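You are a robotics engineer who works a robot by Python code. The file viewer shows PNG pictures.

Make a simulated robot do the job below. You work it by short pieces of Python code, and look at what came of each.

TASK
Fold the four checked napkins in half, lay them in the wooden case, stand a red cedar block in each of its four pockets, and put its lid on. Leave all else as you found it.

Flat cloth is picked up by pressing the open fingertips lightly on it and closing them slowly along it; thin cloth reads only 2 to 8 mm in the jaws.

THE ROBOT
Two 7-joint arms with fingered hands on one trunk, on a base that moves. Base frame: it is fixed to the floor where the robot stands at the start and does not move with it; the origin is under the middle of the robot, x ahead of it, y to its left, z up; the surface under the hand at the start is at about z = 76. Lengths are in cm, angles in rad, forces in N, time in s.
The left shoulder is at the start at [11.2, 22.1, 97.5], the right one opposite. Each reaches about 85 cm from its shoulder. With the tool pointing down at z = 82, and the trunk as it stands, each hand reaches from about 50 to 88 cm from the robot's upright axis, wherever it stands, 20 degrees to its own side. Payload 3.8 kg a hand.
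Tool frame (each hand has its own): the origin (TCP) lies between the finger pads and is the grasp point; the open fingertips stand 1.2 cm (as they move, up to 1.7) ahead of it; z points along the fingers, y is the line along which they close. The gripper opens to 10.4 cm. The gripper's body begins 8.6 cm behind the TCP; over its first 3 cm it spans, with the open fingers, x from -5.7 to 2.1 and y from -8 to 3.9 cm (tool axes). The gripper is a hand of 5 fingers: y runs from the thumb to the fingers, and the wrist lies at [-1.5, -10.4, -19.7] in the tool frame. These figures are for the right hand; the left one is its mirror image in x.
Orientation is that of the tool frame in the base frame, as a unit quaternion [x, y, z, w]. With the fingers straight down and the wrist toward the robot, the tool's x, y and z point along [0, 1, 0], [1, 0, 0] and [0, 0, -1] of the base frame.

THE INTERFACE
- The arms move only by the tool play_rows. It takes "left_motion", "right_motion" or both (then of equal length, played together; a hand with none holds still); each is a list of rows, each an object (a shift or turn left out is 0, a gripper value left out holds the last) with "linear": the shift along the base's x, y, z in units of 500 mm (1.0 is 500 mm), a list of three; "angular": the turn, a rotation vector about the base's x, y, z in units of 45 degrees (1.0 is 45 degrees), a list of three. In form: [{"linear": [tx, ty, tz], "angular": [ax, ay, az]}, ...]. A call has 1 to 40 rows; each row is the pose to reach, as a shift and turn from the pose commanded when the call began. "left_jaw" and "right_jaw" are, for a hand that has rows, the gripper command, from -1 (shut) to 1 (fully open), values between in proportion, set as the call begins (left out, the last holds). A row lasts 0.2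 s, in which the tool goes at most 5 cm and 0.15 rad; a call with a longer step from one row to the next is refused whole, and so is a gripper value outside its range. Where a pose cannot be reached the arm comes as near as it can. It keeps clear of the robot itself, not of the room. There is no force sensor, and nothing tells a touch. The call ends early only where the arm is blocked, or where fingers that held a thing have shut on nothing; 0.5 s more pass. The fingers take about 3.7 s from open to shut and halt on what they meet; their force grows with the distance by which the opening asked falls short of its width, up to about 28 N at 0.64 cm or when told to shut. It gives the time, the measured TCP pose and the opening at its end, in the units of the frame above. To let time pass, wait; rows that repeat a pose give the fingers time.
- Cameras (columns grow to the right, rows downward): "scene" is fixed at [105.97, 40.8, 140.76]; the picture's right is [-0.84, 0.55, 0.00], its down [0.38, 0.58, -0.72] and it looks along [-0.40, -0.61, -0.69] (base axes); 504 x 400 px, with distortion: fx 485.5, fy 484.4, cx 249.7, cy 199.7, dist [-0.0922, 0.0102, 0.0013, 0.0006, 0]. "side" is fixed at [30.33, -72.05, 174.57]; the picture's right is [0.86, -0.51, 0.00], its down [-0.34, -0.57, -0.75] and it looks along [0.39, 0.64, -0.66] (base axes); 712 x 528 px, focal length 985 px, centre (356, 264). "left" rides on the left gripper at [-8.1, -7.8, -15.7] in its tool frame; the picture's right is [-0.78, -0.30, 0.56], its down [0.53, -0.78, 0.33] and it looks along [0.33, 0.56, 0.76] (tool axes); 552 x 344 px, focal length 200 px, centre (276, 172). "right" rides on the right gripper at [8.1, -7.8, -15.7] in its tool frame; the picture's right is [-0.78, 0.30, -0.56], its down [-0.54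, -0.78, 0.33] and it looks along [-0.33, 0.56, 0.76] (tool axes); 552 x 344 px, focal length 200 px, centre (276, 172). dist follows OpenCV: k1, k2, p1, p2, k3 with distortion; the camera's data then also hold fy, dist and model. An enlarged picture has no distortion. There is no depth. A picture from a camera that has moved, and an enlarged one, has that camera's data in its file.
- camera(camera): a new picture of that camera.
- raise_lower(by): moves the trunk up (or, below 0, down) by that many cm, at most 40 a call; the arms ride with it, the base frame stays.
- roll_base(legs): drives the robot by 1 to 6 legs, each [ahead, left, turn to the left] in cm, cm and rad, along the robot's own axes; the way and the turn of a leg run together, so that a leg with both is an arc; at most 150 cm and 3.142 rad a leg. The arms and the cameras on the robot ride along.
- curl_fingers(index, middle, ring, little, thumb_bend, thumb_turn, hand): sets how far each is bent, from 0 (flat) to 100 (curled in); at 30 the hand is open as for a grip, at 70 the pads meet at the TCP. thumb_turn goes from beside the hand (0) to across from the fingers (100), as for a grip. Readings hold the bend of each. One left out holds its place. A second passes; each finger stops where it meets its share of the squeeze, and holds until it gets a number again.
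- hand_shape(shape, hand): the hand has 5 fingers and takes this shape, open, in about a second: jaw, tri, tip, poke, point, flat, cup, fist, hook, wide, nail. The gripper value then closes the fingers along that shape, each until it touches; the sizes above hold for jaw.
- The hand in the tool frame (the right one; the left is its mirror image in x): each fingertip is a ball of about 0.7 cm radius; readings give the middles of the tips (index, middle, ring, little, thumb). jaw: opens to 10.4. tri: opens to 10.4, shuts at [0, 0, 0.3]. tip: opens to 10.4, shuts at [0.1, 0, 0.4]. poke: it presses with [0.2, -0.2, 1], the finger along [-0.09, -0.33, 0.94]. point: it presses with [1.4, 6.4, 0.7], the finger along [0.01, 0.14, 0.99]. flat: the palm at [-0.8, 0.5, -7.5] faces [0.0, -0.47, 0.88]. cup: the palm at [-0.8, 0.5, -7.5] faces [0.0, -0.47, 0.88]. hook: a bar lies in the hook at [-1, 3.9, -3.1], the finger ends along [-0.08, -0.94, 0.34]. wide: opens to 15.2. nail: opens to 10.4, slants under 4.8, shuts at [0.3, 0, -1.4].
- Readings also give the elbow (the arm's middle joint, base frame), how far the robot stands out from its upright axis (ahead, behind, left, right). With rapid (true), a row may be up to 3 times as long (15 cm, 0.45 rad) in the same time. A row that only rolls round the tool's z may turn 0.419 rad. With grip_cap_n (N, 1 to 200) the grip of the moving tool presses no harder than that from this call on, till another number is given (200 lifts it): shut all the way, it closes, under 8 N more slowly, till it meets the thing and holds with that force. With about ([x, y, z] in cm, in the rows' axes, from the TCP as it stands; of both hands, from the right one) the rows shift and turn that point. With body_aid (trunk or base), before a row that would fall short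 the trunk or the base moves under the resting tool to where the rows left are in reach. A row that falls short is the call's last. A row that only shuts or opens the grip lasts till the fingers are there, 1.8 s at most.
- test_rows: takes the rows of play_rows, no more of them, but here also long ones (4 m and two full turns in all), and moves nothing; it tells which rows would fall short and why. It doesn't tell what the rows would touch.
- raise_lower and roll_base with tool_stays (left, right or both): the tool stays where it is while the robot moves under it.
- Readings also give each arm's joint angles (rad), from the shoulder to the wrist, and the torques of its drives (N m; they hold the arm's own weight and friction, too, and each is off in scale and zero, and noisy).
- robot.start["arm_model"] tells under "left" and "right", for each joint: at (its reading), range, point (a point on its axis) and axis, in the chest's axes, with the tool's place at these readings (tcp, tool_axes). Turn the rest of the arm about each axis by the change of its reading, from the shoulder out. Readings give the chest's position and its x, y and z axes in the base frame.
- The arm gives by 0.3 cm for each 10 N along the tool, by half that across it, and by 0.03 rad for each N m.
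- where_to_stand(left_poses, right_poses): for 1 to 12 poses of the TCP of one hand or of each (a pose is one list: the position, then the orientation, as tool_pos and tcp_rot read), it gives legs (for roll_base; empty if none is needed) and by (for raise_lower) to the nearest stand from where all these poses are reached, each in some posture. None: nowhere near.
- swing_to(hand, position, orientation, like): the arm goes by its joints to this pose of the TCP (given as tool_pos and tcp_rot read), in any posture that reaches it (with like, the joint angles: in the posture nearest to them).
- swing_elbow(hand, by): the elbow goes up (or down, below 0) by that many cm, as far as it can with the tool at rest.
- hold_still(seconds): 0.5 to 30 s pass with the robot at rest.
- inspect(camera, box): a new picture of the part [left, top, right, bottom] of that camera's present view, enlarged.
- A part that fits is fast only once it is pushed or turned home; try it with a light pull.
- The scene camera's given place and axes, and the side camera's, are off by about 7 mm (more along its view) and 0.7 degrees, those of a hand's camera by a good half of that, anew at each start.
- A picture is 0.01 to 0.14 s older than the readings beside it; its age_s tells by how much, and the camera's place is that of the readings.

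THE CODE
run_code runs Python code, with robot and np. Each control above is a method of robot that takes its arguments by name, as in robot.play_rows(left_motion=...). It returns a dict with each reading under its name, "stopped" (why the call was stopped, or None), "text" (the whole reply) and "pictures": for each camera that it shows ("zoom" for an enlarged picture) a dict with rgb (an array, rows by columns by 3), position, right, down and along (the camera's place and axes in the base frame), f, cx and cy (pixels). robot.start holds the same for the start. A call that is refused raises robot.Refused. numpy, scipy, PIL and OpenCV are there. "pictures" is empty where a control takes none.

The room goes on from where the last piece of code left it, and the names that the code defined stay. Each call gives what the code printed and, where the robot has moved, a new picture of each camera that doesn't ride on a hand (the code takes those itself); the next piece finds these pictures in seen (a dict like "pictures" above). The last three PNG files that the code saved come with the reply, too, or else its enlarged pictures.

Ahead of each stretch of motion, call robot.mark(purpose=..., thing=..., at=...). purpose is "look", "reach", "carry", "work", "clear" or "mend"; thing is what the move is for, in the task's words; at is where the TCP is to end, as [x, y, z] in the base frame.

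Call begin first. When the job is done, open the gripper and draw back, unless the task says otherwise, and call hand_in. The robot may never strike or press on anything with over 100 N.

Request:
begin()

```text
The code runs in /workdir/runs/start0.
clock: 0.0
left_tool_pos: [55.91, 20.54, 90.38]
left_tcp_rot: [0.704, 0.71, -0.003, -0.001]
left_gripper_width: 10.37
left_shape: jaw
left_bend: [30.0, 30.0, 30.0, 30.0, 30.0, 97.0]
left_fingertips: [[-0.59, 5.88, 0.33], [1.1, 5.95, 0.4], [2.77, 6.03, 0.05], [4.29, 5.75, -1.96], [0.09, -5.86, 0.18]]
left_joint angles: [1.602, 0.974, -0.785, 2.082, 1.094, -1.723, 0.873]
left_joint torques: [12.41, 2.36, 6.09, 1.2, -0.39, 0.71, -0.11]
left_elbow: [29.0, 45.11, 93.49]
right_tool_pos: [45.12, -21.58, 94.99]
right_tcp_rot: [0.707, 0.707, 0.0, -0.004]
right_gripper_width: 10.37
right_shape: jaw
right_bend: [30.0, 30.0, 30.0, 30.0, 30.0, 97.0]
right_fingertips: [[0.63, 5.89, 0.25], [-1.04, 5.95, 0.37], [-2.75, 5.89, -0.01], [-4.25, 5.67, -1.93], [0.04, -5.92, 0.19]]
right_joint angles: [0.312, 1.955, 0.641, 2.361, 1.717, -1.297, 1.012]
right_joint torques: [6.13, 6.0, 5.68, -4.39, -0.66, 0.45, -0.07]
right_elbow: [14.29, -48.49, 109.89]
trunk travel left (down, up): [-7.9, 37.7]
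robot x, y, heading: [0.31, 0.04, 0.005]
stands out: [64.0, 32.0, 53.0, 56.0]
chest position: [7.49, 0.01, 98.93]
chest axes: [[0.9326, 0.0, -0.3609], [0.0, 1.0, 0.0], [0.3609, 0.0, 0.9326]]
at 0 s; pictures: scene, side
```

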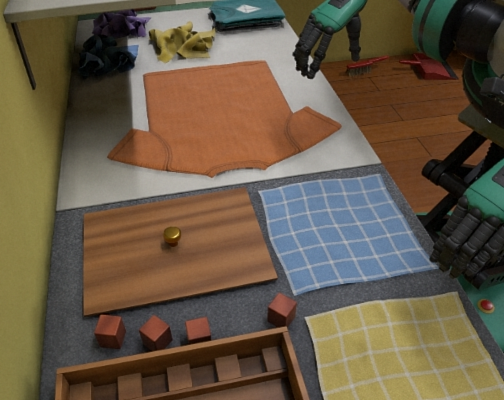

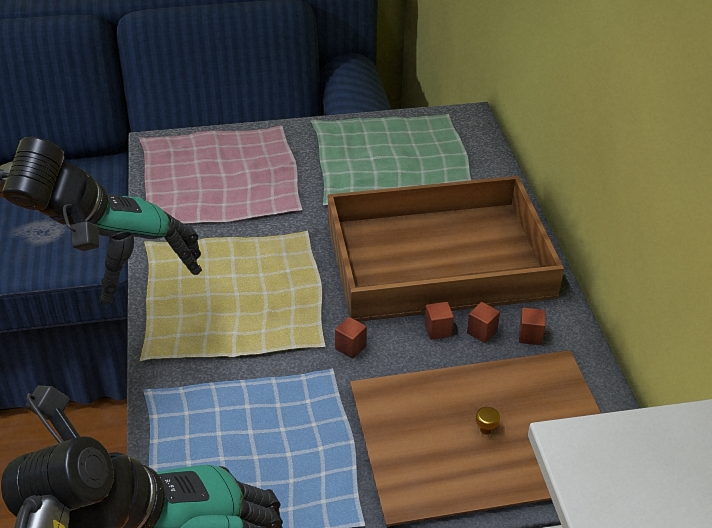

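```python
import numpy as np, cv2, json
from PIL import Image
print(robot.start.keys())
for k,v in robot.start['pictures'].items():
    print(k,{a:(b if a!='rgb' else b.shape) for a,b in v.items()})
print(json.dumps(robot.start['arm_model'],default=str))
r=robot.camera(camera='left'); L0=r['pictures']['left']
print(r['text'])
r=robot.camera(camera='right'); R0=r['pictures']['right']
def save(p,name,s=1):
    im=Image.fromarray(np.asarray(p['rgb'] if isinstance(p,dict) else p).astype(np.uint8))
    if s!=1: im=im.resize((int(im.width*s),int(im.height*s)),Image.LANCZOS)
    im.save(name)
save(L0,'L0.png',2); save(R0,'R0.png',2)
save(robot.start['pictures']['scene'],'S0.png',2.5)
```

```text
dict_keys(['stopped', 'text', 'clock', 'left_tool_pos', 'left_tcp_rot', 'left_gripper_width', 'left_shape', 'left_bend', 'left_fingertips', 'left_joint angles', 'left_joint torques', 'left_elbow', 'right_tool_pos', 'right_tcp_rot', 'right_gripper_width', 'right_shape', 'right_bend', 'right_fingertips', 'right_joint angles', 'right_joint torques', 'right_elbow', 'trunk travel left (down, up)', 'robot x, y, heading', 'stands out', 'chest position', 'chest axes', 'pictures', 'arm_model'])
scene {'position': array([105.97,  40.8 , 140.76]), 'right': array([-0.8353,  0.5499,  0.    ]), 'down': array([ 0.3787,  0.5753, -0.725 ]), 'along': array([-0.3986, -0.6055, -0.6888]), 'f': 485.5, 'cx': 249.7, 'cy': 199.7, 'fy': 484.4, 'dist': array([-0.0922,  0.0102,  0.0013,  0.0006,  0.    ]), 'model': 'radial', 'age_s': 0.031, 'rgb': (400, 504, 3)}
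right {'position': array([ 37.46, -13.57, 110.8 ]), 'right': array([ 0.2988, -0.7785,  0.552 ]), 'down': array([-0.7779, -0.5338, -0.3317]), 'along': array([ 0.5529, -0.3302, -0.7651]), 'f': 200.2, 'cx': 276.0, 'cy': 172.0, 'age_s': 0.022, 'rgb': (344, 552, 3)}
left {'position': array([ 48.25,  12.47, 106.25]), 'right': array([-0.2909, -0.7807, -0.553 ]), 'down': array([-0.7829,  0.5264, -0.3315]), 'along': array([ 0.55  ,  0.3365, -0.7644]), 'f': 200.2, 'cx': 276.0, 'cy': 172.0, 'age_s': 0.025, 'rgb': (344, 552, 3)}
side {'position': array([ 30.33, -72.05, 174.57]), 'right': array([ 0.8573, -0.5149,  0.    ]), 'down': array([-0.3396, -0.5654, -0.7517]), 'along': array([ 0.387 ,  0.6444, -0.6595]), 'f': 985.3, 'cx': 356.0, 'cy': 264.0, 'age_s': 0.038, 'rgb': (528, 712, 3)}
{"left": {"at": [1.60186, 0.97424, -0.78557, 2.08253, 1.09502, -1.72177, 0.87249], "range": [[-1.15192, 2.96706], [-0.40143, 2.56563], [-2.56563, 2.56563], [0.03491, 2.51327], [-2.86234, 2.86234], [-2.00713, 2.00713], [-3.00197, 3.00197]], "point": [[3.96, 15.21, 0.02], [3.96, 22.11, 0.02], [8.88, 29.36, 0.17], [22.02, 45.09, 2.68], [26.55, 38.77, 10.31], [31.36, 22.01, 24.22], [36.02, 22.02, 21.3]], "axis": [[0.0, -1.0, 0.0], [-0.0314, 0.0, 0.9995], [-0.5615, -0.8273, -0.0176], [0.6068, -0.3971, -0.6886], [-0.2157, 0.7515, -0.6235], [-0.4022, -0.6502, -0.6446], [-0.8472, -0.0026, 0.5312]], "slides": [false, false, false, false, false, false, false], "tcp": [48.16, 20.53, 9.53], "tool_axes": [[-0.0072, 1.0, -0.0067], [0.9341, 0.0091, 0.3569], [0.3569, -0.0036, -0.9341]]}, "right": {"at": [0.31224, 1.95547, 0.64088, 2.36091, 1.71705, -1.29626, 1.01264], "range": [[-1.15192, 2.96706], [-0.40143, 2.56563], [-2.56563, 2.56563], [0.03491, 2.51327], [-2.86234, 2.86234], [-2.00713, 2.00713], [-3.00197, 3.00197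]], "point": [[3.96, -15.21, 0.02], [3.96, -22.11, 0.02], [2.95, -30.23, 3.14], [2.34, -48.51, 12.73], [8.58, -41.4, 18.16], [19.7, -23.2, 24.65], [24.36, -23.17, 21.72]], "axis": [[0.0, -1.0, 0.0], [-0.9515, 0.0, -0.3076], [-0.1154, -0.9269, 0.3571], [-0.7975, 0.3008, 0.523], [0.4988, 0.8164, 0.2911], [0.4521, -0.5316, 0.7163], [0.847, 0.0041, -0.5315]], "slides": [false, false, false, false, false, false, false], "tcp": [36.49, -21.6, 9.95], "tool_axes": [[-0.0023, 1.0, 0.0041], [0.9343, 0.0007, 0.3566], [0.3566, 0.0046, -0.9342]]}}
taken
at 0 s; pictures: L0.png, R0.png, S0.png
```

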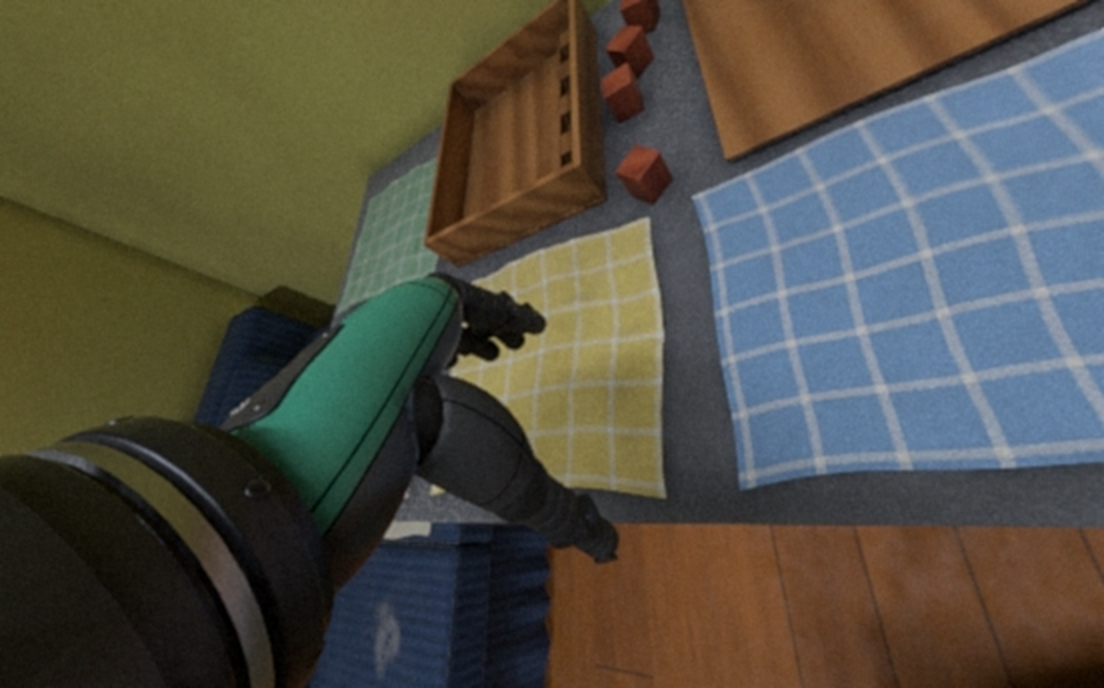

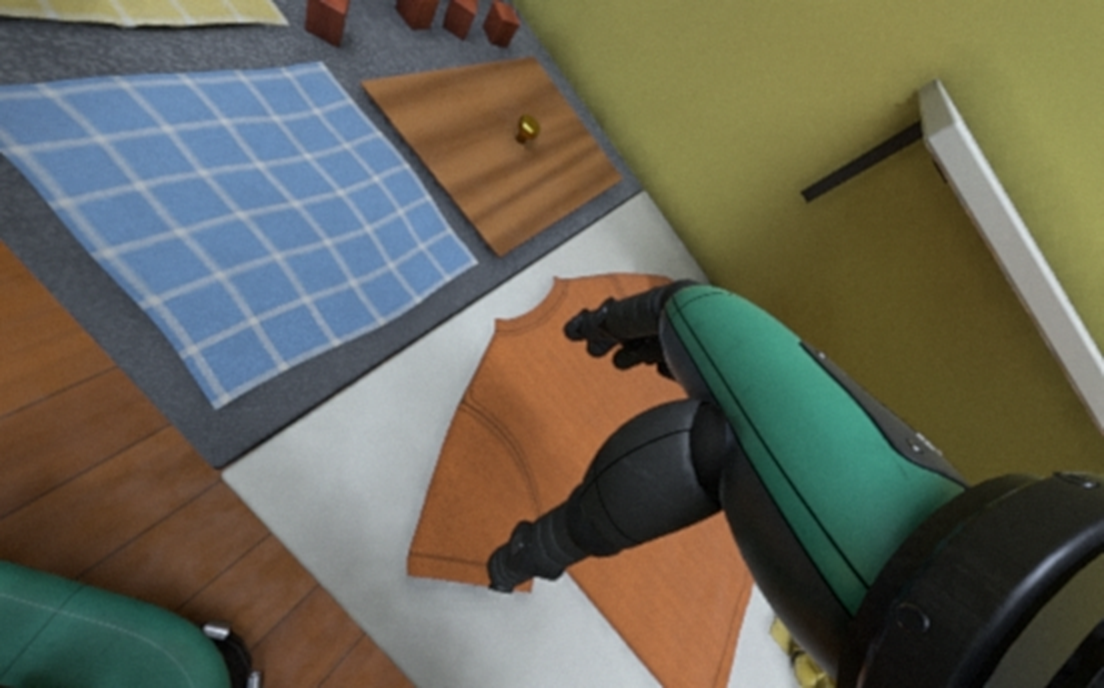

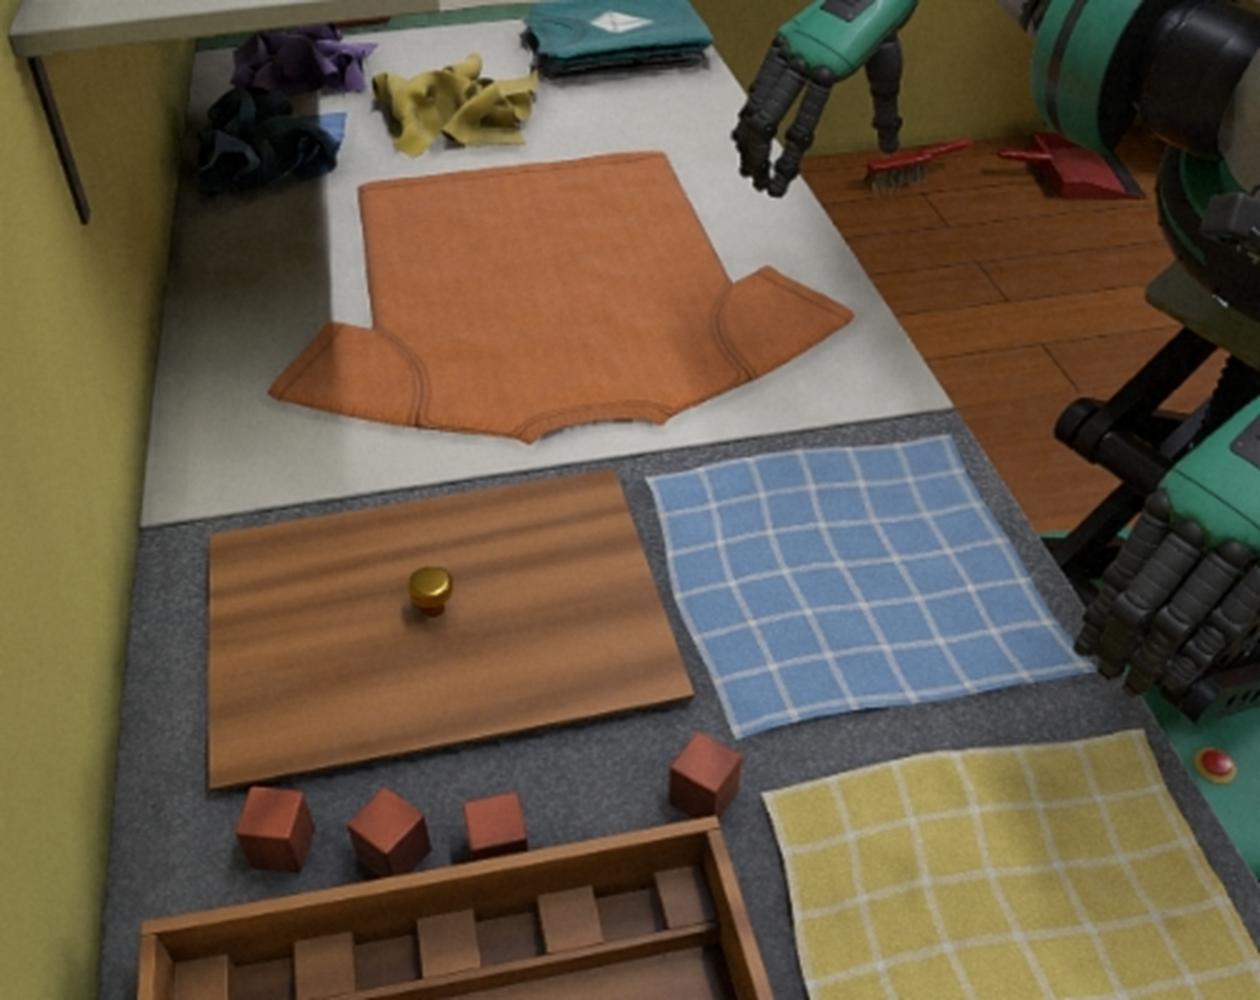

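```python
def zoom(cam,box,name=None):
    r=robot.inspect(camera=cam,box=box); p=r['pictures']['zoom']
    if name: save(p,name)
    return p
Z1=zoom('scene',[40,270,320,400],'Z1.png')
Z2=zoom('side',[310,160,590,370],'Z2.png')
Z3=zoom('left',[200,0,350,140],'Z3.png')
for z in (Z1,Z2,Z3): print({a:(b if a!='rgb' else b.shape) for a,b in z.items()})
```

```text
{'position': array([105.97,  40.8 , 140.76]), 'right': array([-0.8353,  0.5499,  0.    ]), 'down': array([ 0.3787,  0.5753, -0.725 ]), 'along': array([-0.3986, -0.6055, -0.6888]), 'f': 848.6, 'cx': 379.1, 'cy': 27.9, 'age_s': 0.031, 'rgb': (396, 504, 3)}
{'position': array([ 30.33, -72.05, 174.57]), 'right': array([ 0.8573, -0.5149,  0.    ]), 'down': array([-0.3396, -0.5654, -0.7517]), 'along': array([ 0.387 ,  0.6444, -0.6595]), 'f': 2477.2, 'cx': 119.7, 'cy': 261.5, 'age_s': 0.038, 'rgb': (528, 712, 3)}
{'position': array([ 48.25,  12.47, 106.25]), 'right': array([-0.2909, -0.7807, -0.553 ]), 'down': array([-0.7829,  0.5264, -0.3315]), 'along': array([ 0.55  ,  0.3365, -0.7644]), 'f': 491.8, 'cx': 278.5, 'cy': 422.6, 'age_s': 0.025, 'rgb': (344, 552, 3)}
at 0 s; pictures: Z1.png, Z2.png, Z3.png
```

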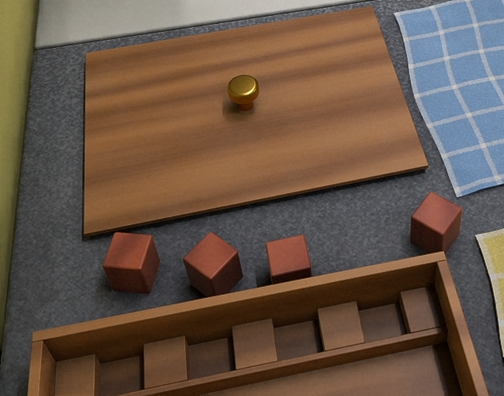

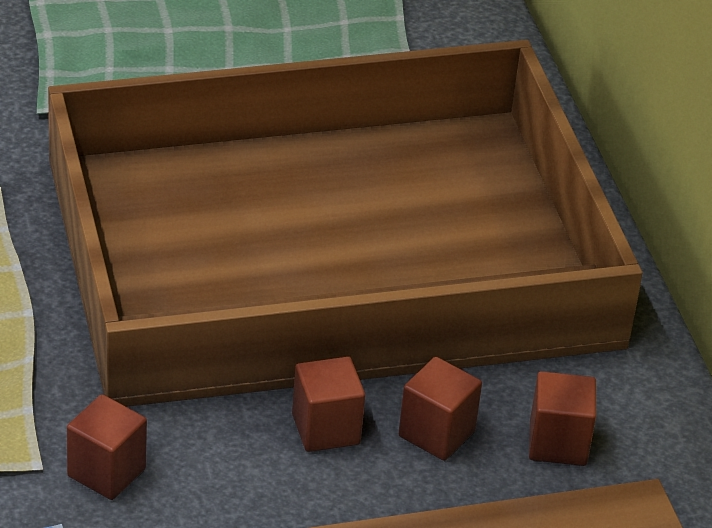

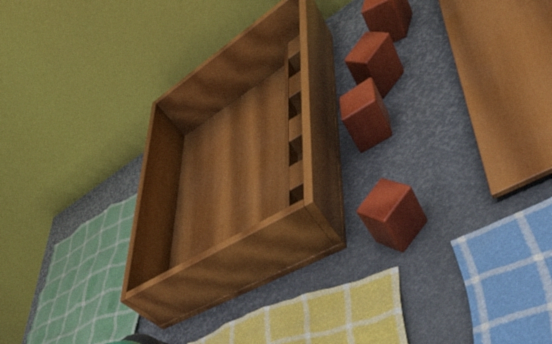

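```python
from scipy.spatial.transform import Rotation as Rot
def camR(p):
    M=np.array([p['right'],p['down'],p['along']],float)
    u,s,vt=np.linalg.svd(M); return u@vt
def proj(p,X):
    X=np.asarray(X,float); Y=(X-np.asarray(p['position']))@camR(p).T
    x=Y[...,0]/Y[...,2]; y=Y[...,1]/Y[...,2]
    if 'dist' in p:
        k1,k2,p1,p2,k3=p['dist']; r2=x*x+y*y
        d=1+k1*r2+k2*r2**2+k3*r2**3
        x,y=x*d+2*p1*x*y+p2*(r2+2*x*x), y*d+p1*(r2+2*y*y)+2*p2*x*y
    return np.stack([p['f']*x+p['cx'],p.get('fy',p['f'])*y+p['cy']],-1)
def ray(p,uv):
    uv=np.asarray(uv,float)
    x=(uv[0]-p['cx'])/p['f']; y=(uv[1]-p['cy'])/p.get('fy',p['f'])
    if 'dist' in p:
        x,y=cv2.undistortPoints(np.array([[[x,y]]]),np.eye(3),np.asarray(p['dist'],float))[0,0]
    d=np.array([x,y,1.])@camR(p); return d/np.linalg.norm(d)
def onz(p,uv,z):
    d=ray(p,uv); o=np.asarray(p['position'],float); return o+d*(z-o[2])/d[2]
def tri(obs):
    A=np.zeros((3,3));b=np.zeros(3)
    for p,uv in obs:
        d=ray(p,uv);M=np.eye(3)-np.outer(d,d);A+=M;b+=M@np.asarray(p['position'])
    X=np.linalg.solve(A,b)
    return X,[np.round(proj(p,X)-uv,1) for p,uv in obs]
def topdown(p,z,x0,x1,y0,y1,s=10,grid=5):
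    # picture: up = +x, left = +y
    ys=y1-(np.arange(int((y1-y0)*s))+.5)/s; xs=x1-(np.arange(int((x1-x0)*s))+.5)/s
    Y,X=np.meshgrid(ys,xs); P=np.stack([X,Y,np.full_like(X,z)],-1)
    uv=proj(p,P).astype(np.float32)
    dep=((P-np.asarray(p['position']))@camR(p)[2]); uv[dep<=0]=-100
    im=cv2.remap(np.ascontiguousarray(p['rgb']).astype(np.uint8),uv[...,0],uv[...,1],cv2.INTER_CUBIC)
    if grid:
        ov=im.copy()
        for x in np.arange(np.ceil(x0/grid)*grid,x1,grid):
            r=int((x1-x)*s); cv2.line(ov,(0,r),(im.shape[1],r),(255,255,255),1)
        for y in np.arange(np.ceil(y0/grid)*grid,y1,grid):
            c=int((y1-y)*s); cv2.line(ov,(c,0),(c,im.shape[0]),(255,255,255),1)
        im=cv2.addWeighted(im,.75,ov,.25,0)
        for x in np.arange(np.ceil(x0/grid)*grid,x1,grid):
            cv2.putText(im,'%g'%x,(2,int((x1-x)*s)-2),0,.4,(255,255,0),1)
        for y in np.arange(np.ceil(y0/grid)*grid,y1,grid):
            cv2.putText(im,'%g'%y,(int((y1-y)*s)+2,12),0,.4,(255,255,0),1)
    return im
S0=robot.start['pictures']['scene']; D0=robot.start['pictures']['side']
save(topdown(D0,76,35,125,-25,95,10),'t1.png')
save(topdown(S0,76,35,125,-35,85,10),'t2.png')
save(topdown(L0,76,35,125,-25,95,10),'t3.png')
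```

```text
at 0 s; pictures: t1.png, t2.png, t3.png
```

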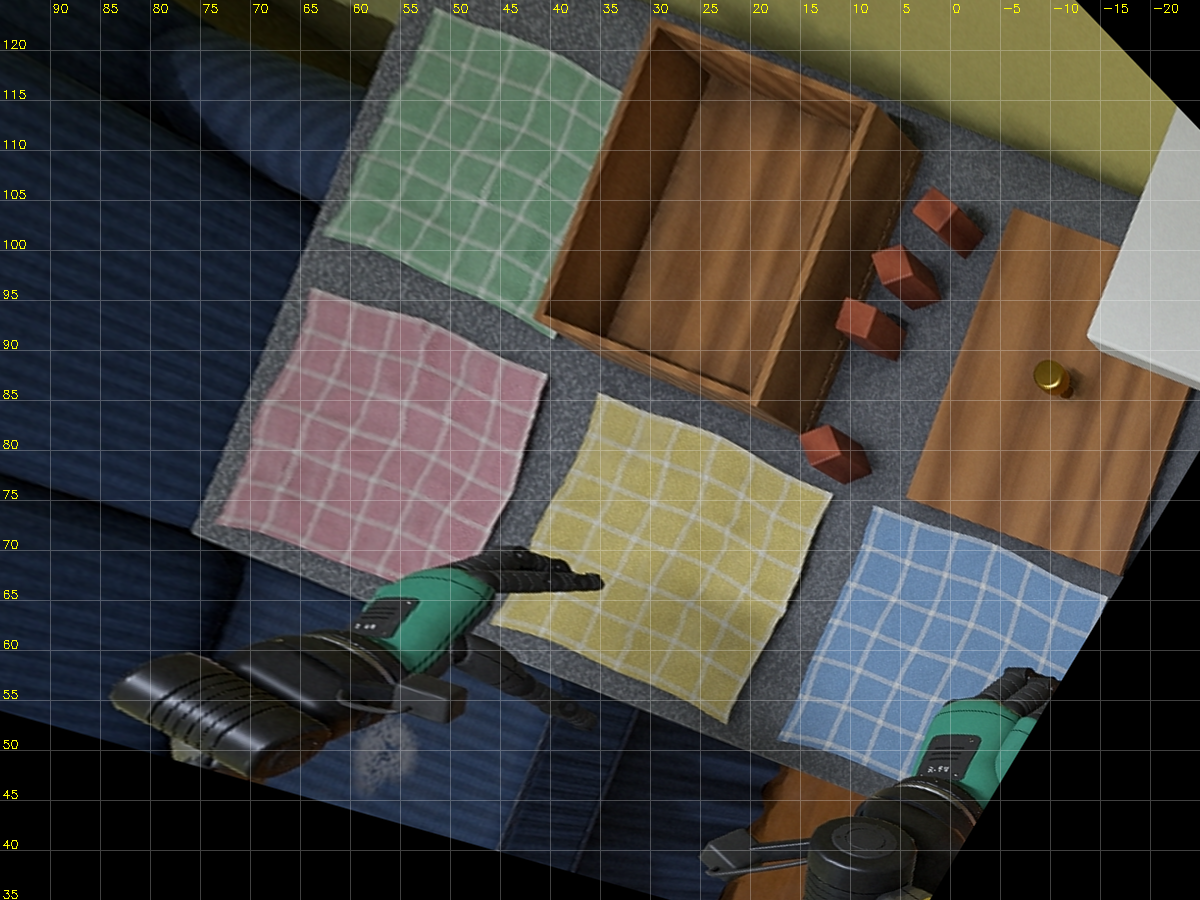

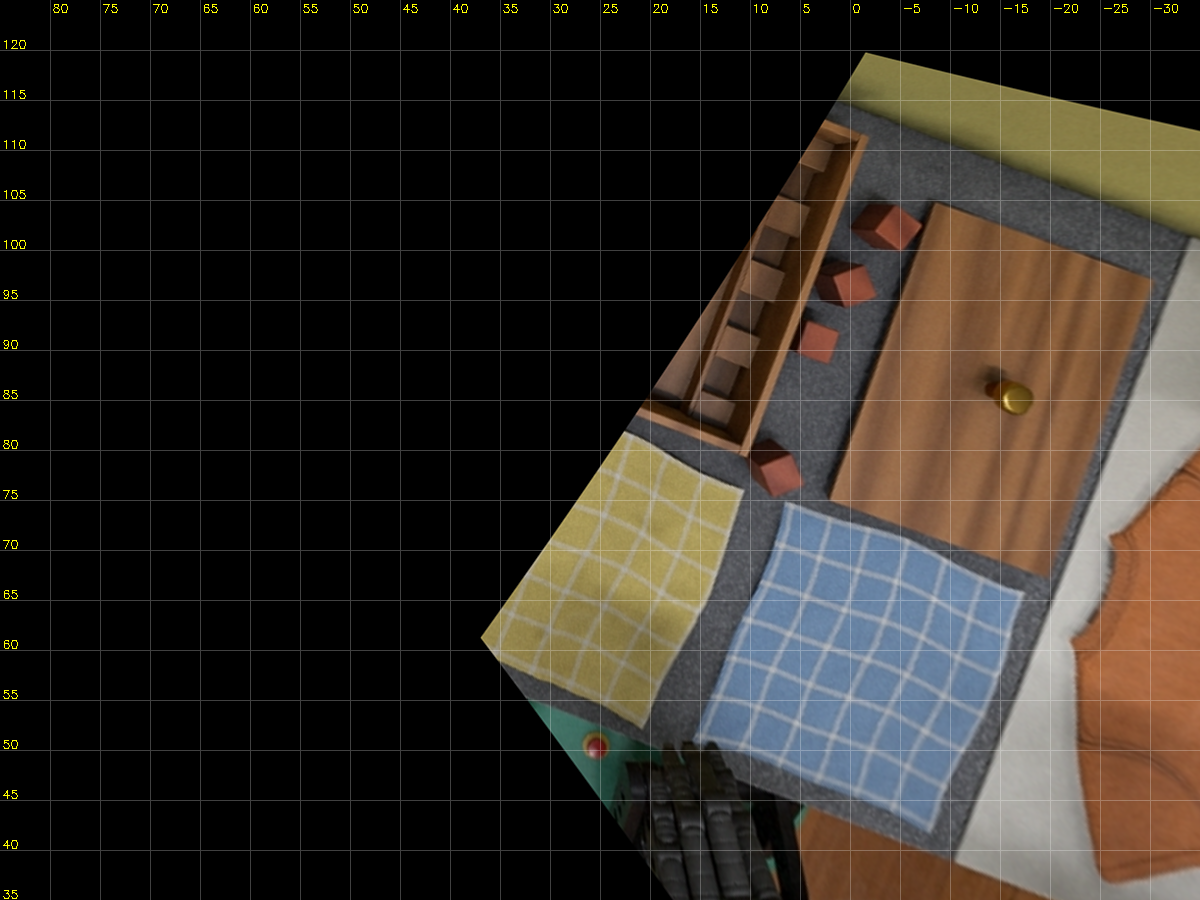

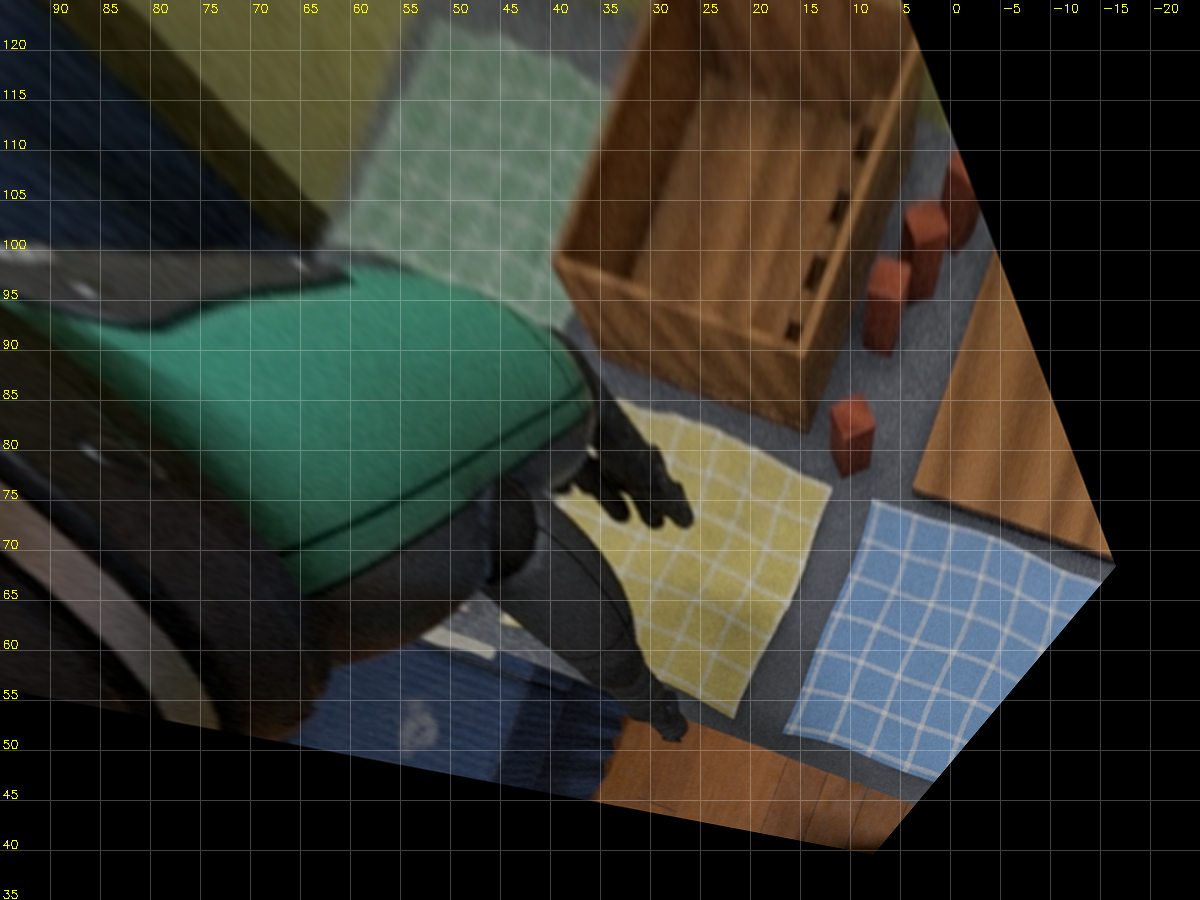

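```python
Z4=zoom('scene',[330,60,504,400],'Z4.png')
save(Z4,'Z4.png',2)
Z5=zoom('side',[0,100,330,440],'Z5.png')
print('sofa bottom',onz(D0,(0,412),0),onz(D0,(128,402),0))
print('sofa seat edge',onz(D0,(0,298),45),onz(D0,(100,290),45))
for z in (15,20,25,30,35): print('button',z,onz(S0,(486,306),z), 'edge',onz(S0,(420,215),z))
print('shelf corner',tri([(D0,(529,423)),(R0,(468,40))]))
```

```text
sofa bottom [36.2665441  96.43574483  0.        ] [62.53266642 84.15839433  0.        ]
sofa seat edge [42.72213473 81.23623785 45.        ] [59.95348474 73.52207994 45.        ]
button 15 [-1.89143747 11.0241555  15.        ] edge [-14.66094411 -28.50545792  15.        ]
button 20 [ 2.39694665 12.20799155 20.        ] edge [ -9.8648665  -25.74999284  20.        ]
button 25 [ 6.68533077 13.39182761 25.        ] edge [ -5.06878888 -22.99452775  25.        ]
button 30 [10.9737149  14.57566367 30.        ] edge [ -0.27271127 -20.23906266  30.        ]
button 35 [15.26209902 15.75949972 35.        ] edge [  4.52336634 -17.48359757  35.        ]
shelf corner (array([ 71.19491825, -32.54761743, 109.72767774]), [array([ -0.7, -12.1]), array([-3.3,  9.4])])
at 0 s; pictures: Z4.png, Z5.png
```

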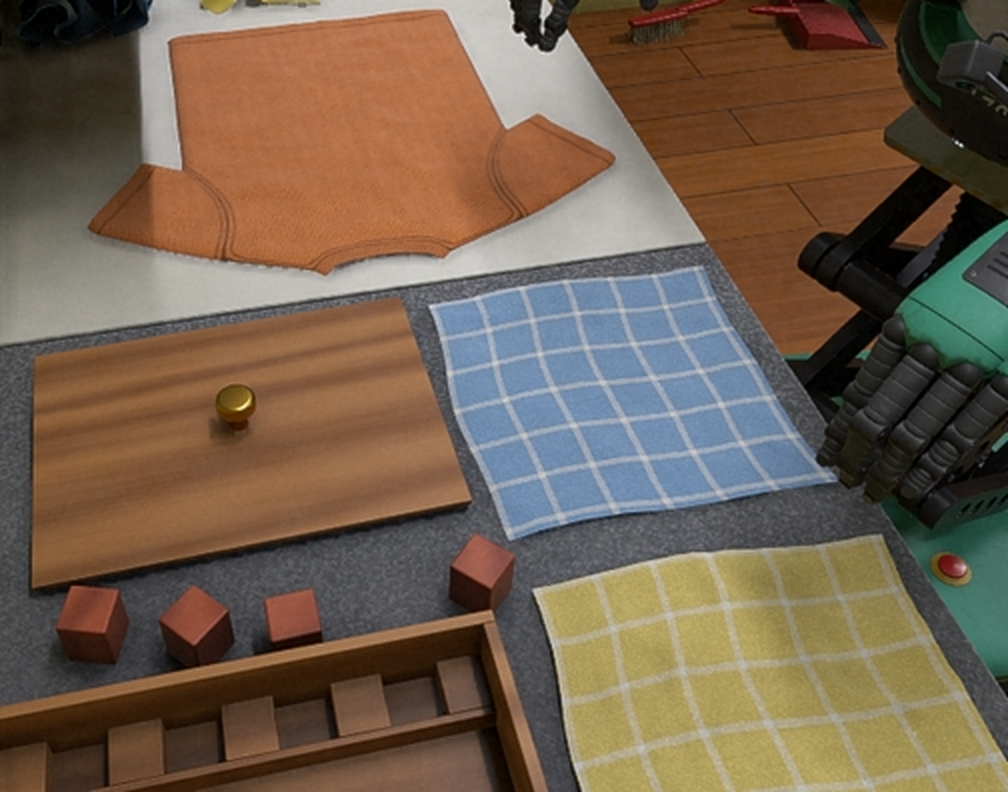

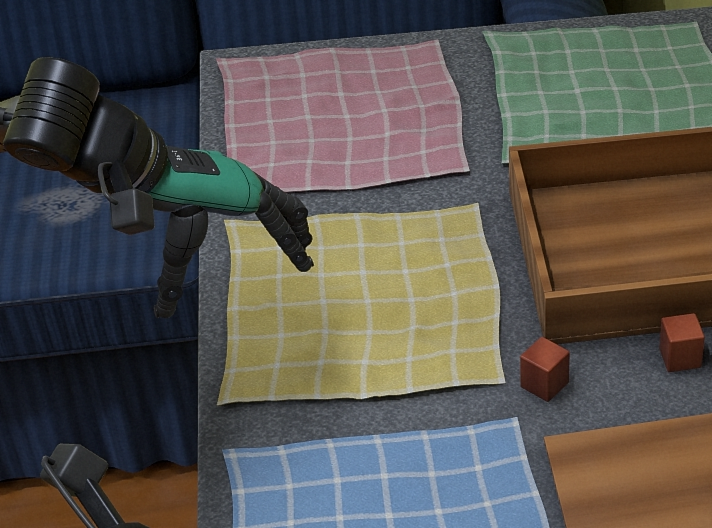

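```python
TH=np.radians(-20.5)
U=np.array([np.cos(TH),np.sin(TH),0]); V=np.array([-np.sin(TH),np.cos(TH),0]); Zv=np.array([0,0,1.])
def B(u,v,z): return u*U+v*V+z*Zv
def T(p): p=np.asarray(p,float); return np.stack([p@U,p@V,p[...,2]],-1)
FULL={'scene':S0,'side':D0,'left':L0,'right':R0}
def zoom_at(cam,uv,k=6):
    h,w=FULL[cam]['rgb'].shape[:2]; a,b=w/k/2,h/k/2
    cx=min(max(uv[0],a),w-a); cy=min(max(uv[1],b),h-b)
    return robot.inspect(camera=cam,box=[int(round(cx-a)),int(round(cy-b)),int(round(cx+a)),int(round(cy+b))])['pictures']['zoom']
def crop(p,c,half=40,s=2.5):
    M=np.array([[s,0,(half-c[0])*s],[0,s,(half-c[1])*s]],float)
    return cv2.warpAffine(np.ascontiguousarray(p['rgb']).astype(np.uint8),M,(int(2*half*s),int(2*half*s)),flags=cv2.INTER_CUBIC)
def mosaic(tiles,n=6):
    h,w=tiles[0].shape[:2]; rows=(len(tiles)+n-1)//n
    M=np.zeros((rows*h,n*w,3),np.uint8)
    for i,t in enumerate(tiles): M[i//n*h:i//n*h+h,i%n*w:i%n*w+w]=t
    return M
guess={
 'scene':{'lidA':(277,278),'lidB':(84,315),'lidC':(84,214),'lidD':(246,188),'cnr':(287,327),'cfr':(56,369),'bFL':(295,295),'bFR':(259,191),'bNR':(380,174),'bNL':(439,268),'yFR':(305,318),'yNR':(457,292),'tFR':(381,163),'knob':(172,232)},
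 'side':{'lidA':(351,381),'lidB':(571,351),'lidD':(385,524),'cnr':(351,288),'cfr':(564,266),'cnl':(329,195),'cfl':(519,176),'cbnr':(352,320),'bFL':(333,369),'bNL':(144,390),'yFR':(325,347),'yNR':(140,360),'yFL':(308,231),'gNL':(311,120),'knob':(488,414),'pFR':(302,210)},
 'left':{'lidA':(363,78),'cnr':(290,82),'cnl':(212,121),'cfl':(226,42),'cbnr':(303,100),'bFL':(346,98),'bNL':(370,244),'yFR':(325,108),'yNR':(333,249)},
 'right':{'lidA':(181,41),'lidB':(267,28),'lidC':(311,89),'lidD':(249,127),'bFL':(161,31),'bFR':(239,132),'bNR':(108,204),'yFR':(144,13),'tFR':(110,235),'knob':(265,62)}}
ZS={}
def marktile(t,lab):
    t=t.copy(); h=t.shape[0]; c=h//2
    for d in range(-80,81,20):
        for (a,b) in (((c+d,0),(c+d,6)),((0,c+d),(6,c+d))): cv2.line(t,a,b,(255,255,0),1)
    for a,b in (((c-14,c),(c-5,c)),((c+5,c),(c+14,c)),((c,c-14),(c,c-5)),((c,c+5),(c,c+14))): cv2.line(t,a,b,(0,255,0),1)
    cv2.putText(t,lab,(10,h-6),0,.45,(255,255,255),1); cv2.rectangle(t,(0,0),(h-1,h-1),(0,0,0),1)
    return t
for cam in guess:
    for n,uv in guess[cam].items():
        z=zoom_at(cam,uv); c=proj(z,np.asarray(FULL[cam]['position'])+100*ray(FULL[cam],uv)); ZS[cam,n]=[z,c]
def showZS(keys,name):
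    save(mosaic([marktile(crop(*ZS[k]),k[0][:2]+' '+k[1]) for k in keys]),name)
keys=list(ZS)
showZS(keys[:18],'m1.png'); showZS(keys[18:36],'m2.png'); showZS(keys[36:],'m3.png')
```

```text
at 0 s; pictures: m1.png, m2.png, m3.png
```

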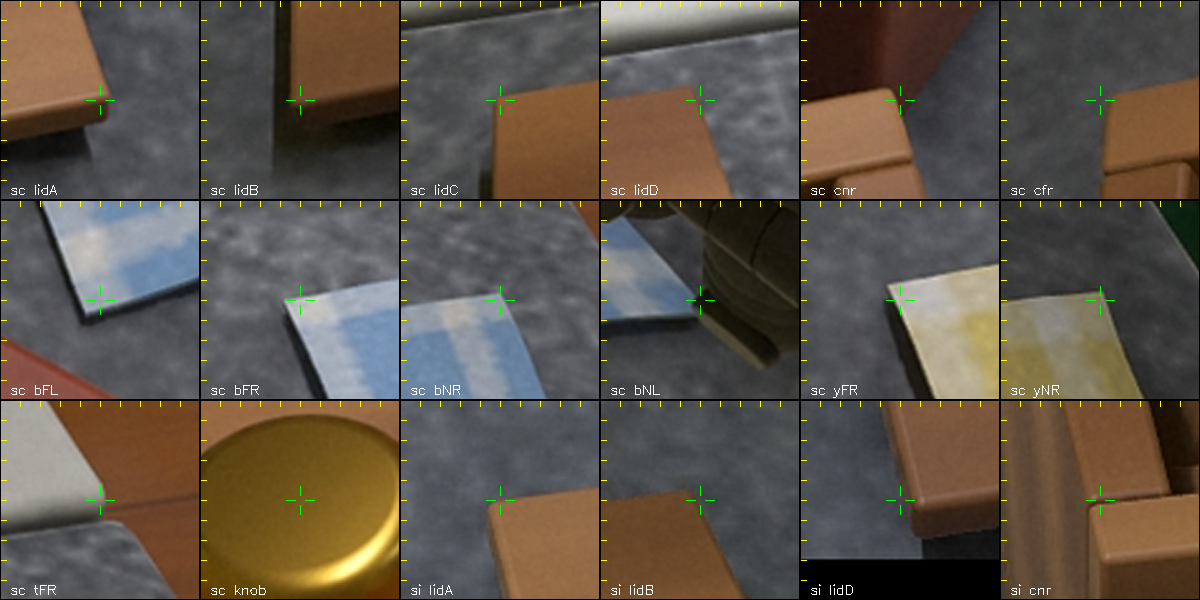

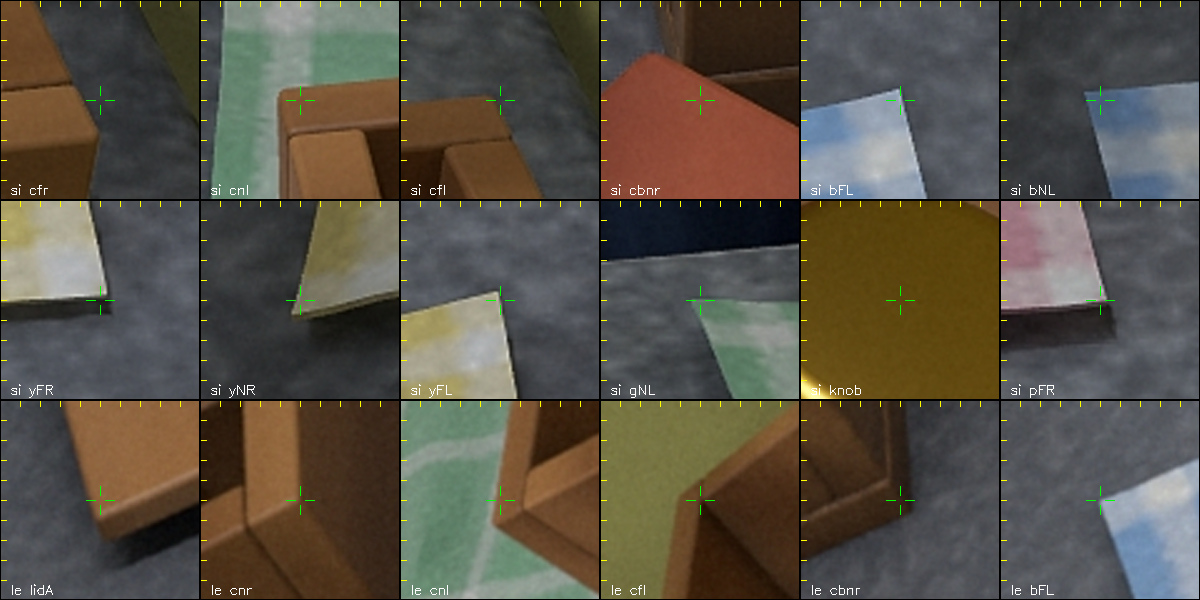

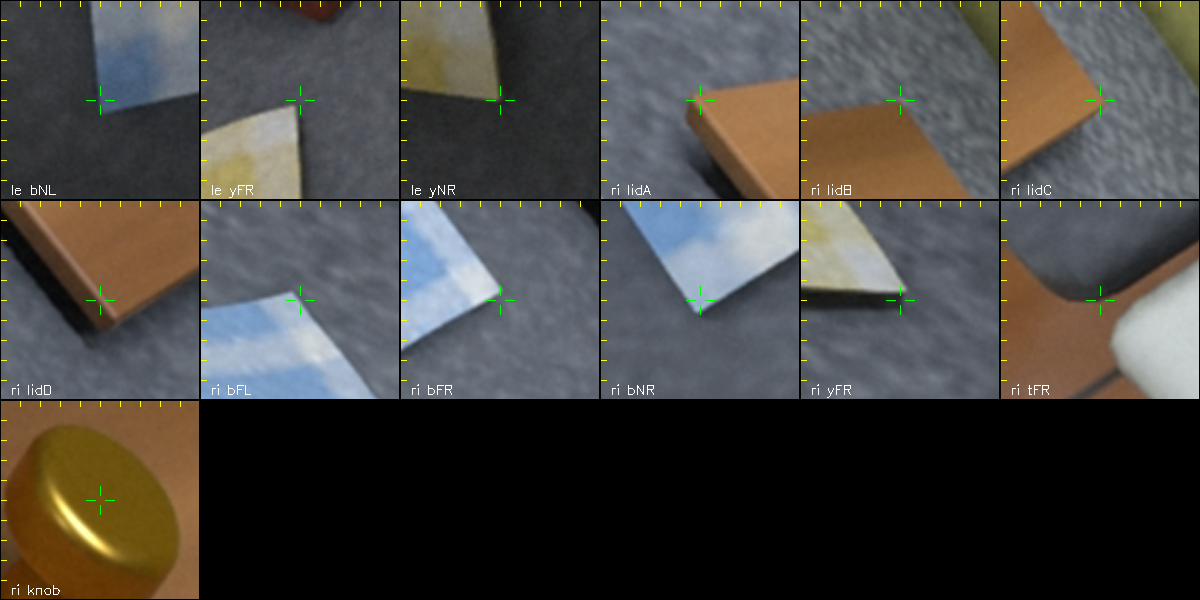

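```python
off={'scene':{'lidA':(9,-5),'lidB':(-10,8),'lidC':(-4,-4),'lidD':(-6,-12),'cnr':(-7,-12),'cfr':(10,-9),'bFL':(-14,14),'bFR':(-15,0),'bNR':(3,-7),'bNL':(0,16),'yFR':(-12,-15),'yNR':(2,-8)},
'side':{'lidA':(-11,3),'lidB':(-8,-10),'lidD':(13,9),'cnr':(-6,59),'cfr':(-1,33),'cnl':(-20,-11),'cfl':(-6,-5),'bFL':(0,-10),'bNL':(-15,-7),'yFR':(6,-6),'yNR':(-7,13),'yFL':(-2,-8),'gNL':(-7,0),'pFR':(6,0)},
'left':{'lidA':(0,19),'cnr':(-2,0),'cnl':(-7,22),'cfl':(-20,-5),'bFL':(2,1),'bNL':(2,13),'yFR':(-4,5),'yNR':(-1,0)},
'right':{'lidA':(-9,-7),'lidB':(0,1),'lidC':(3,3),'lidD':(20,17),'bFL':(-7,-7),'bFR':(2,-10),'bNR':(-3,13),'yFR':(6,-10)}}
def meta(z): return {k:v for k,v in z.items() if k!='rgb'}
OBS=[]  # cam, pose id, name, picture data, uv
for cam in off:
    for n,o in off[cam].items():
        z,c=ZS[cam,n]; OBS.append((cam,0,n,meta(z),c+np.array(o)/2.5))
def tips(st,h):
    R=Rot.from_quat(st[h+'_tcp_rot']); return R.apply(np.array(st[h+'_fingertips']))+np.array(st[h+'_tool_pos'])
ST=robot.start
def circ_tile(z,Xs,c,half=100,s=1.5,lab='',r=0.7):
    t=crop(z,c,half,s)
    for X in Xs:
        uv=(proj(z,X)-c+half)*s; d=(X-np.asarray(z['position']))@camR(z)[2]
        cv2.circle(t,(int(round(uv[0]*8)),int(round(uv[1]*8))),int(round(z['f']*r/d*s*8)),(255,0,255),1,cv2.LINE_AA,3)
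    cv2.putText(t,lab,(10,t.shape[0]-6),0,.45,(255,255,255),1)
    return t
TS={};tl=[]
for cam,h,i in [('side','left',0),('side','left',4),('scene','right',1),('scene','right',4),('scene','left',1),('left','left',0),('left','left',4),('right','right',0),('right','right',4)]:
    X=tips(ST,h); z=zoom_at(cam,proj(FULL[cam],X[i]),6 if cam!='side' else 4); c=proj(z,X[i]); TS[cam,h,i]=(z,c)
    t=circ_tile(z,X,c,100,1.5,f'{cam} {h} {i}'); tl.append(np.clip((t/255.)**0.6*255,0,255).astype(np.uint8))
save(mosaic(tl,4),'m1.png')
```

```text
at 0 s; pictures: m1.png
```

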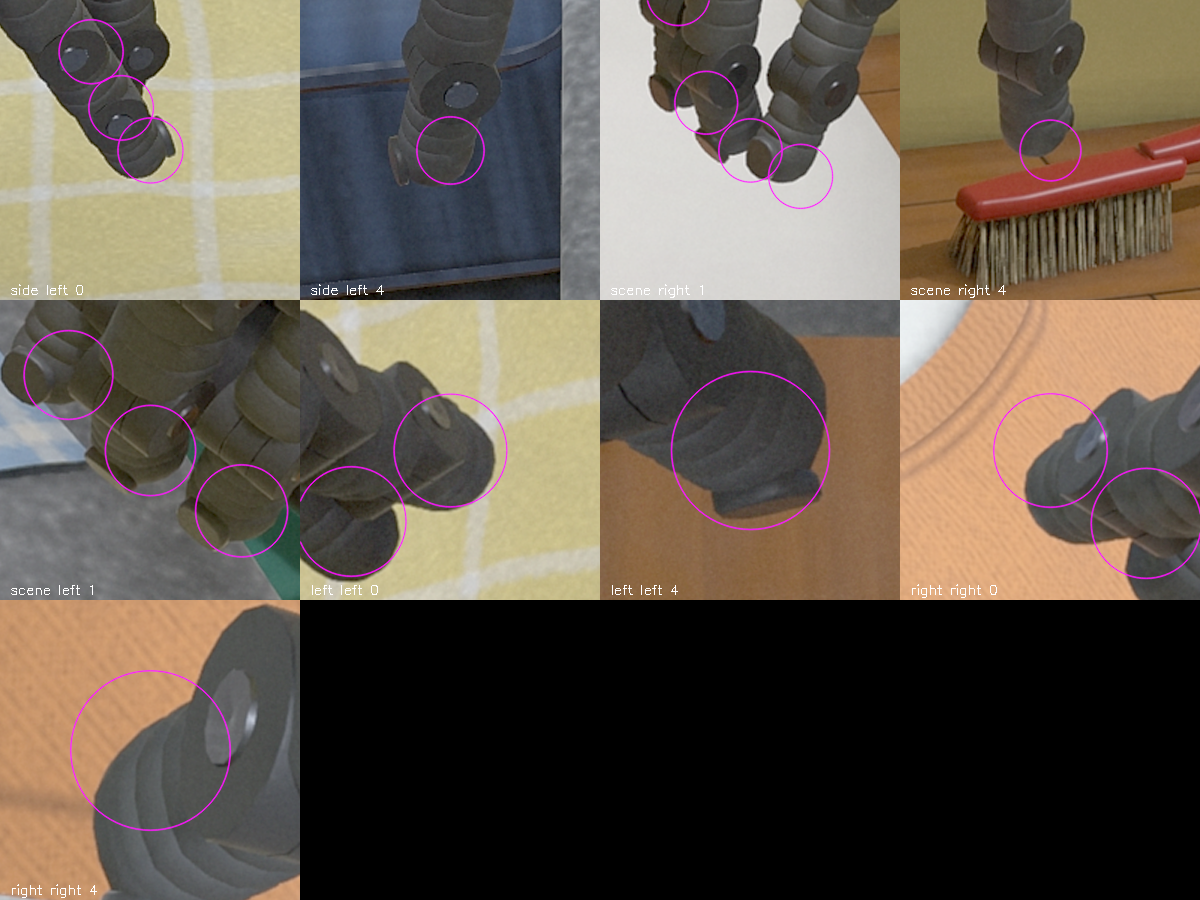

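```python
from scipy.optimize import least_squares
TOBS=[] # cam, hand, pose id, told tip position, picture data, uv
def addtip(cam,h,i,o,pid=0,st=None,zc=None,s=1.5,idx=None):
    z,c=zc or TS[cam,h,i]; X=tips(st or ST,h)[i if idx is None else idx]
    TOBS.append((cam,h,pid,X,meta(z),proj(z,X)+np.array(o)/s))
addtip('side','left',0,(-10,-3)); addtip('side','left',4,(-13,1))
addtip('scene','right',1,(-17,-26),idx=0); addtip('scene','right',4,(-15,-27))
addtip('scene','left',1,(-10,-10)); addtip('scene','left',1,(-9,-8),idx=2)
addtip('left','left',0,(-12,6)); addtip('left','left',4,(-3,-20))
addtip('right','right',0,(32,36)); addtip('right','right',4,(24,62))
CAL={c:np.zeros(6) for c in FULL}; ARM={}
def corr(z,cam,pid=None,cal=None,arm=None):
    cal=CAL if cal is None else cal; arm=ARM if arm is None else arm
    d=cal[cam]; R=camR(z); q=dict(z)
    pos=np.asarray(z['position'])+d[:3]@R
    R2=Rot.from_rotvec(d[3:]).as_matrix()@R
    if (cam,pid) in arm:
        a=arm[cam,pid]; pos=pos+a[:3]; R2=R2@Rot.from_rotvec(a[3:]).as_matrix().T
    q['position']=pos; q['right'],q['down'],q['along']=R2
    return q
PT={}
def solve(extra=None,verbose=True):
    global CAL,ARM,PT
    names=sorted({o[2] for o in OBS if sum(1 for p in OBS if p[2]==o[2])>1})
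    arms=sorted({(o[0],o[1]) for o in OBS if o[0] in('left','right')}|{(t[1],t[2]) for t in TOBS})
    cams=list(FULL)
    X0=[tri([(corr(o[3],o[0],o[1]),o[4]) for o in OBS if o[2]==n])[0] for n in names]
    x0=np.concatenate([CAL[c] for c in cams]+[ARM.get(a,np.zeros(6)) for a in arms]+X0)
    def unp(x):
        cal={c:x[6*i:6*i+6] for i,c in enumerate(cams)}; k=6*len(cams)
        arm={a:x[k+6*i:k+6*i+6] for i,a in enumerate(arms)}; k+=6*len(arms)
        return cal,arm,{n:x[k+3*i:k+3*i+3] for i,n in enumerate(names)}
    def res(x):
        cal,arm,P=unp(x); r=[]
        for cam,pid,n,z,uv in OBS:
            if n in P:
                q=corr(z,cam,pid,cal,arm); d=np.linalg.norm(P[n]-q['position'])
                r+=list((proj(q,P[n])-uv)*d/z['f']/0.05)
        for cam,h,pid,X,z,uv in TOBS:
            q=corr(z,cam,pid,cal,arm); Xa=X+arm[h,pid][:3]; d=np.linalg.norm(Xa-q['position'])
            r+=list((proj(q,Xa)-uv)*d/z['f']/0.12)
        for c in cams:
            k=1 if c in('scene','side') else .55
            r+=list(cal[c][:3]/(np.array([.4,.4,.7])*k))+list(cal[c][3:]/(0.008*k))
        for a in arms: r+=list(arm[a][:3]/0.2)+list(arm[a][3:]/0.004)
        r+=[(P['lidA'][2]-P[k][2])/0.05 for k in('lidB','lidC','lidD')]
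        r+=[(P['cnr'][2]-P[k][2])/0.05 for k in('cnl','cfr','cfl')]
        if extra: r+=extra(P)
        return np.array(r)
    s=least_squares(res,x0,loss='soft_l1')
    CAL,ARM,PT=unp(s.x)
    if verbose:
        print('cost',s.cost,'max',np.abs(s.fun).max())
        for c in cams: print(c,np.round(CAL[c][:3],2),np.round(np.degrees(CAL[c][3:]),2))
        for a in arms: print(a,np.round(ARM[a][:3],2),np.round(np.degrees(ARM[a][3:]),2))
        for n in names: print(n,np.round(T(PT[n]),2))
    return s
np.set_printoptions(suppress=True,linewidth=160,precision=3)
s=solve()
for a,b in [('lidA','lidB'),('lidD','lidC'),('lidA','lidD'),('lidB','lidC'),('cnr','cfr'),('cnl','cfl'),('cnr','cnl'),('cfr','cfl')]:
    d=T(PT[b]-PT[a]); print(a,b,round(np.linalg.norm(d),2),round(np.degrees(np.arctan2(d[1],d[0])),2))
```

```text
cost 17.215712720684863 max 2.229383414356611
scene [0.28 0.06 1.09] [ 0.1  -0.18 -0.19]
side [ 0.19 -0.27  0.01] [ 0.08 -0.12  0.38]
left [ 0.11  0.12 -0.86] [-0.37  0.07 -0.25]
right [-0.4  -0.32  0.22] [-0.13 -0.06  0.33]
('left', 0) [ 0.08 -0.12  0.  ] [ 0.08 -0.13 -0.33]
('right', 0) [-0.07  0.09 -0.  ] [-0.11 -0.05  0.23]
bFL [67.63 32.75 76.4 ]
bFR [67.31  7.72 76.4 ]
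bNL [42.41 33.32 76.42]
bNR [41.99  8.28 76.47]
cfl [102.53  63.16  82.16]
cfr [102.18  40.7   82.2 ]
cnl [71.92 63.48 82.19]
cnr [71.56 41.11 82.18]
lidA [69.4  29.34 77.23]
lidB [100.01  29.64  77.22]
lidC [100.17   7.26  77.2 ]
lidD [69.6   6.92 77.22]
yFR [67.25 36.87 76.47]
yNR [42.04 38.34 76.73]
lidA lidB 30.61 0.57
lidD lidC 30.57 0.63
lidA lidD 22.41 -89.48
lidB lidC 22.38 -89.59
cnr cfr 30.62 -0.76
cnl cfl 30.61 -0.61
cnr cnl 22.38 89.08
cfr cfl 22.46 89.11
at 0 s; pictures: none, as the robot has not moved
```

```python
def zc(cam,box,pid=None):
    return corr(robot.inspect(camera=cam,box=box)['pictures']['zoom'],cam,pid)
def zw(cam,X,k=6,pid=None):
    if cam in('scene','side'): base=FULL[cam]
    else: base=robot.camera(camera=cam)['pictures'][cam]
    return corr(zoom_at(cam,proj(corr(base,cam,pid),X),k),cam,pid)
A1=zc('scene',[50,300,190,400]); A2=zc('scene',[175,290,315,400]); A3=zc('side',[410,270,560,370])
save(A1,'a1.png',2); save(A2,'a2.png',2); save(A3,'a3.png',1.5)
```

```text
at 0 s; pictures: a1.png, a2.png, a3.png
```

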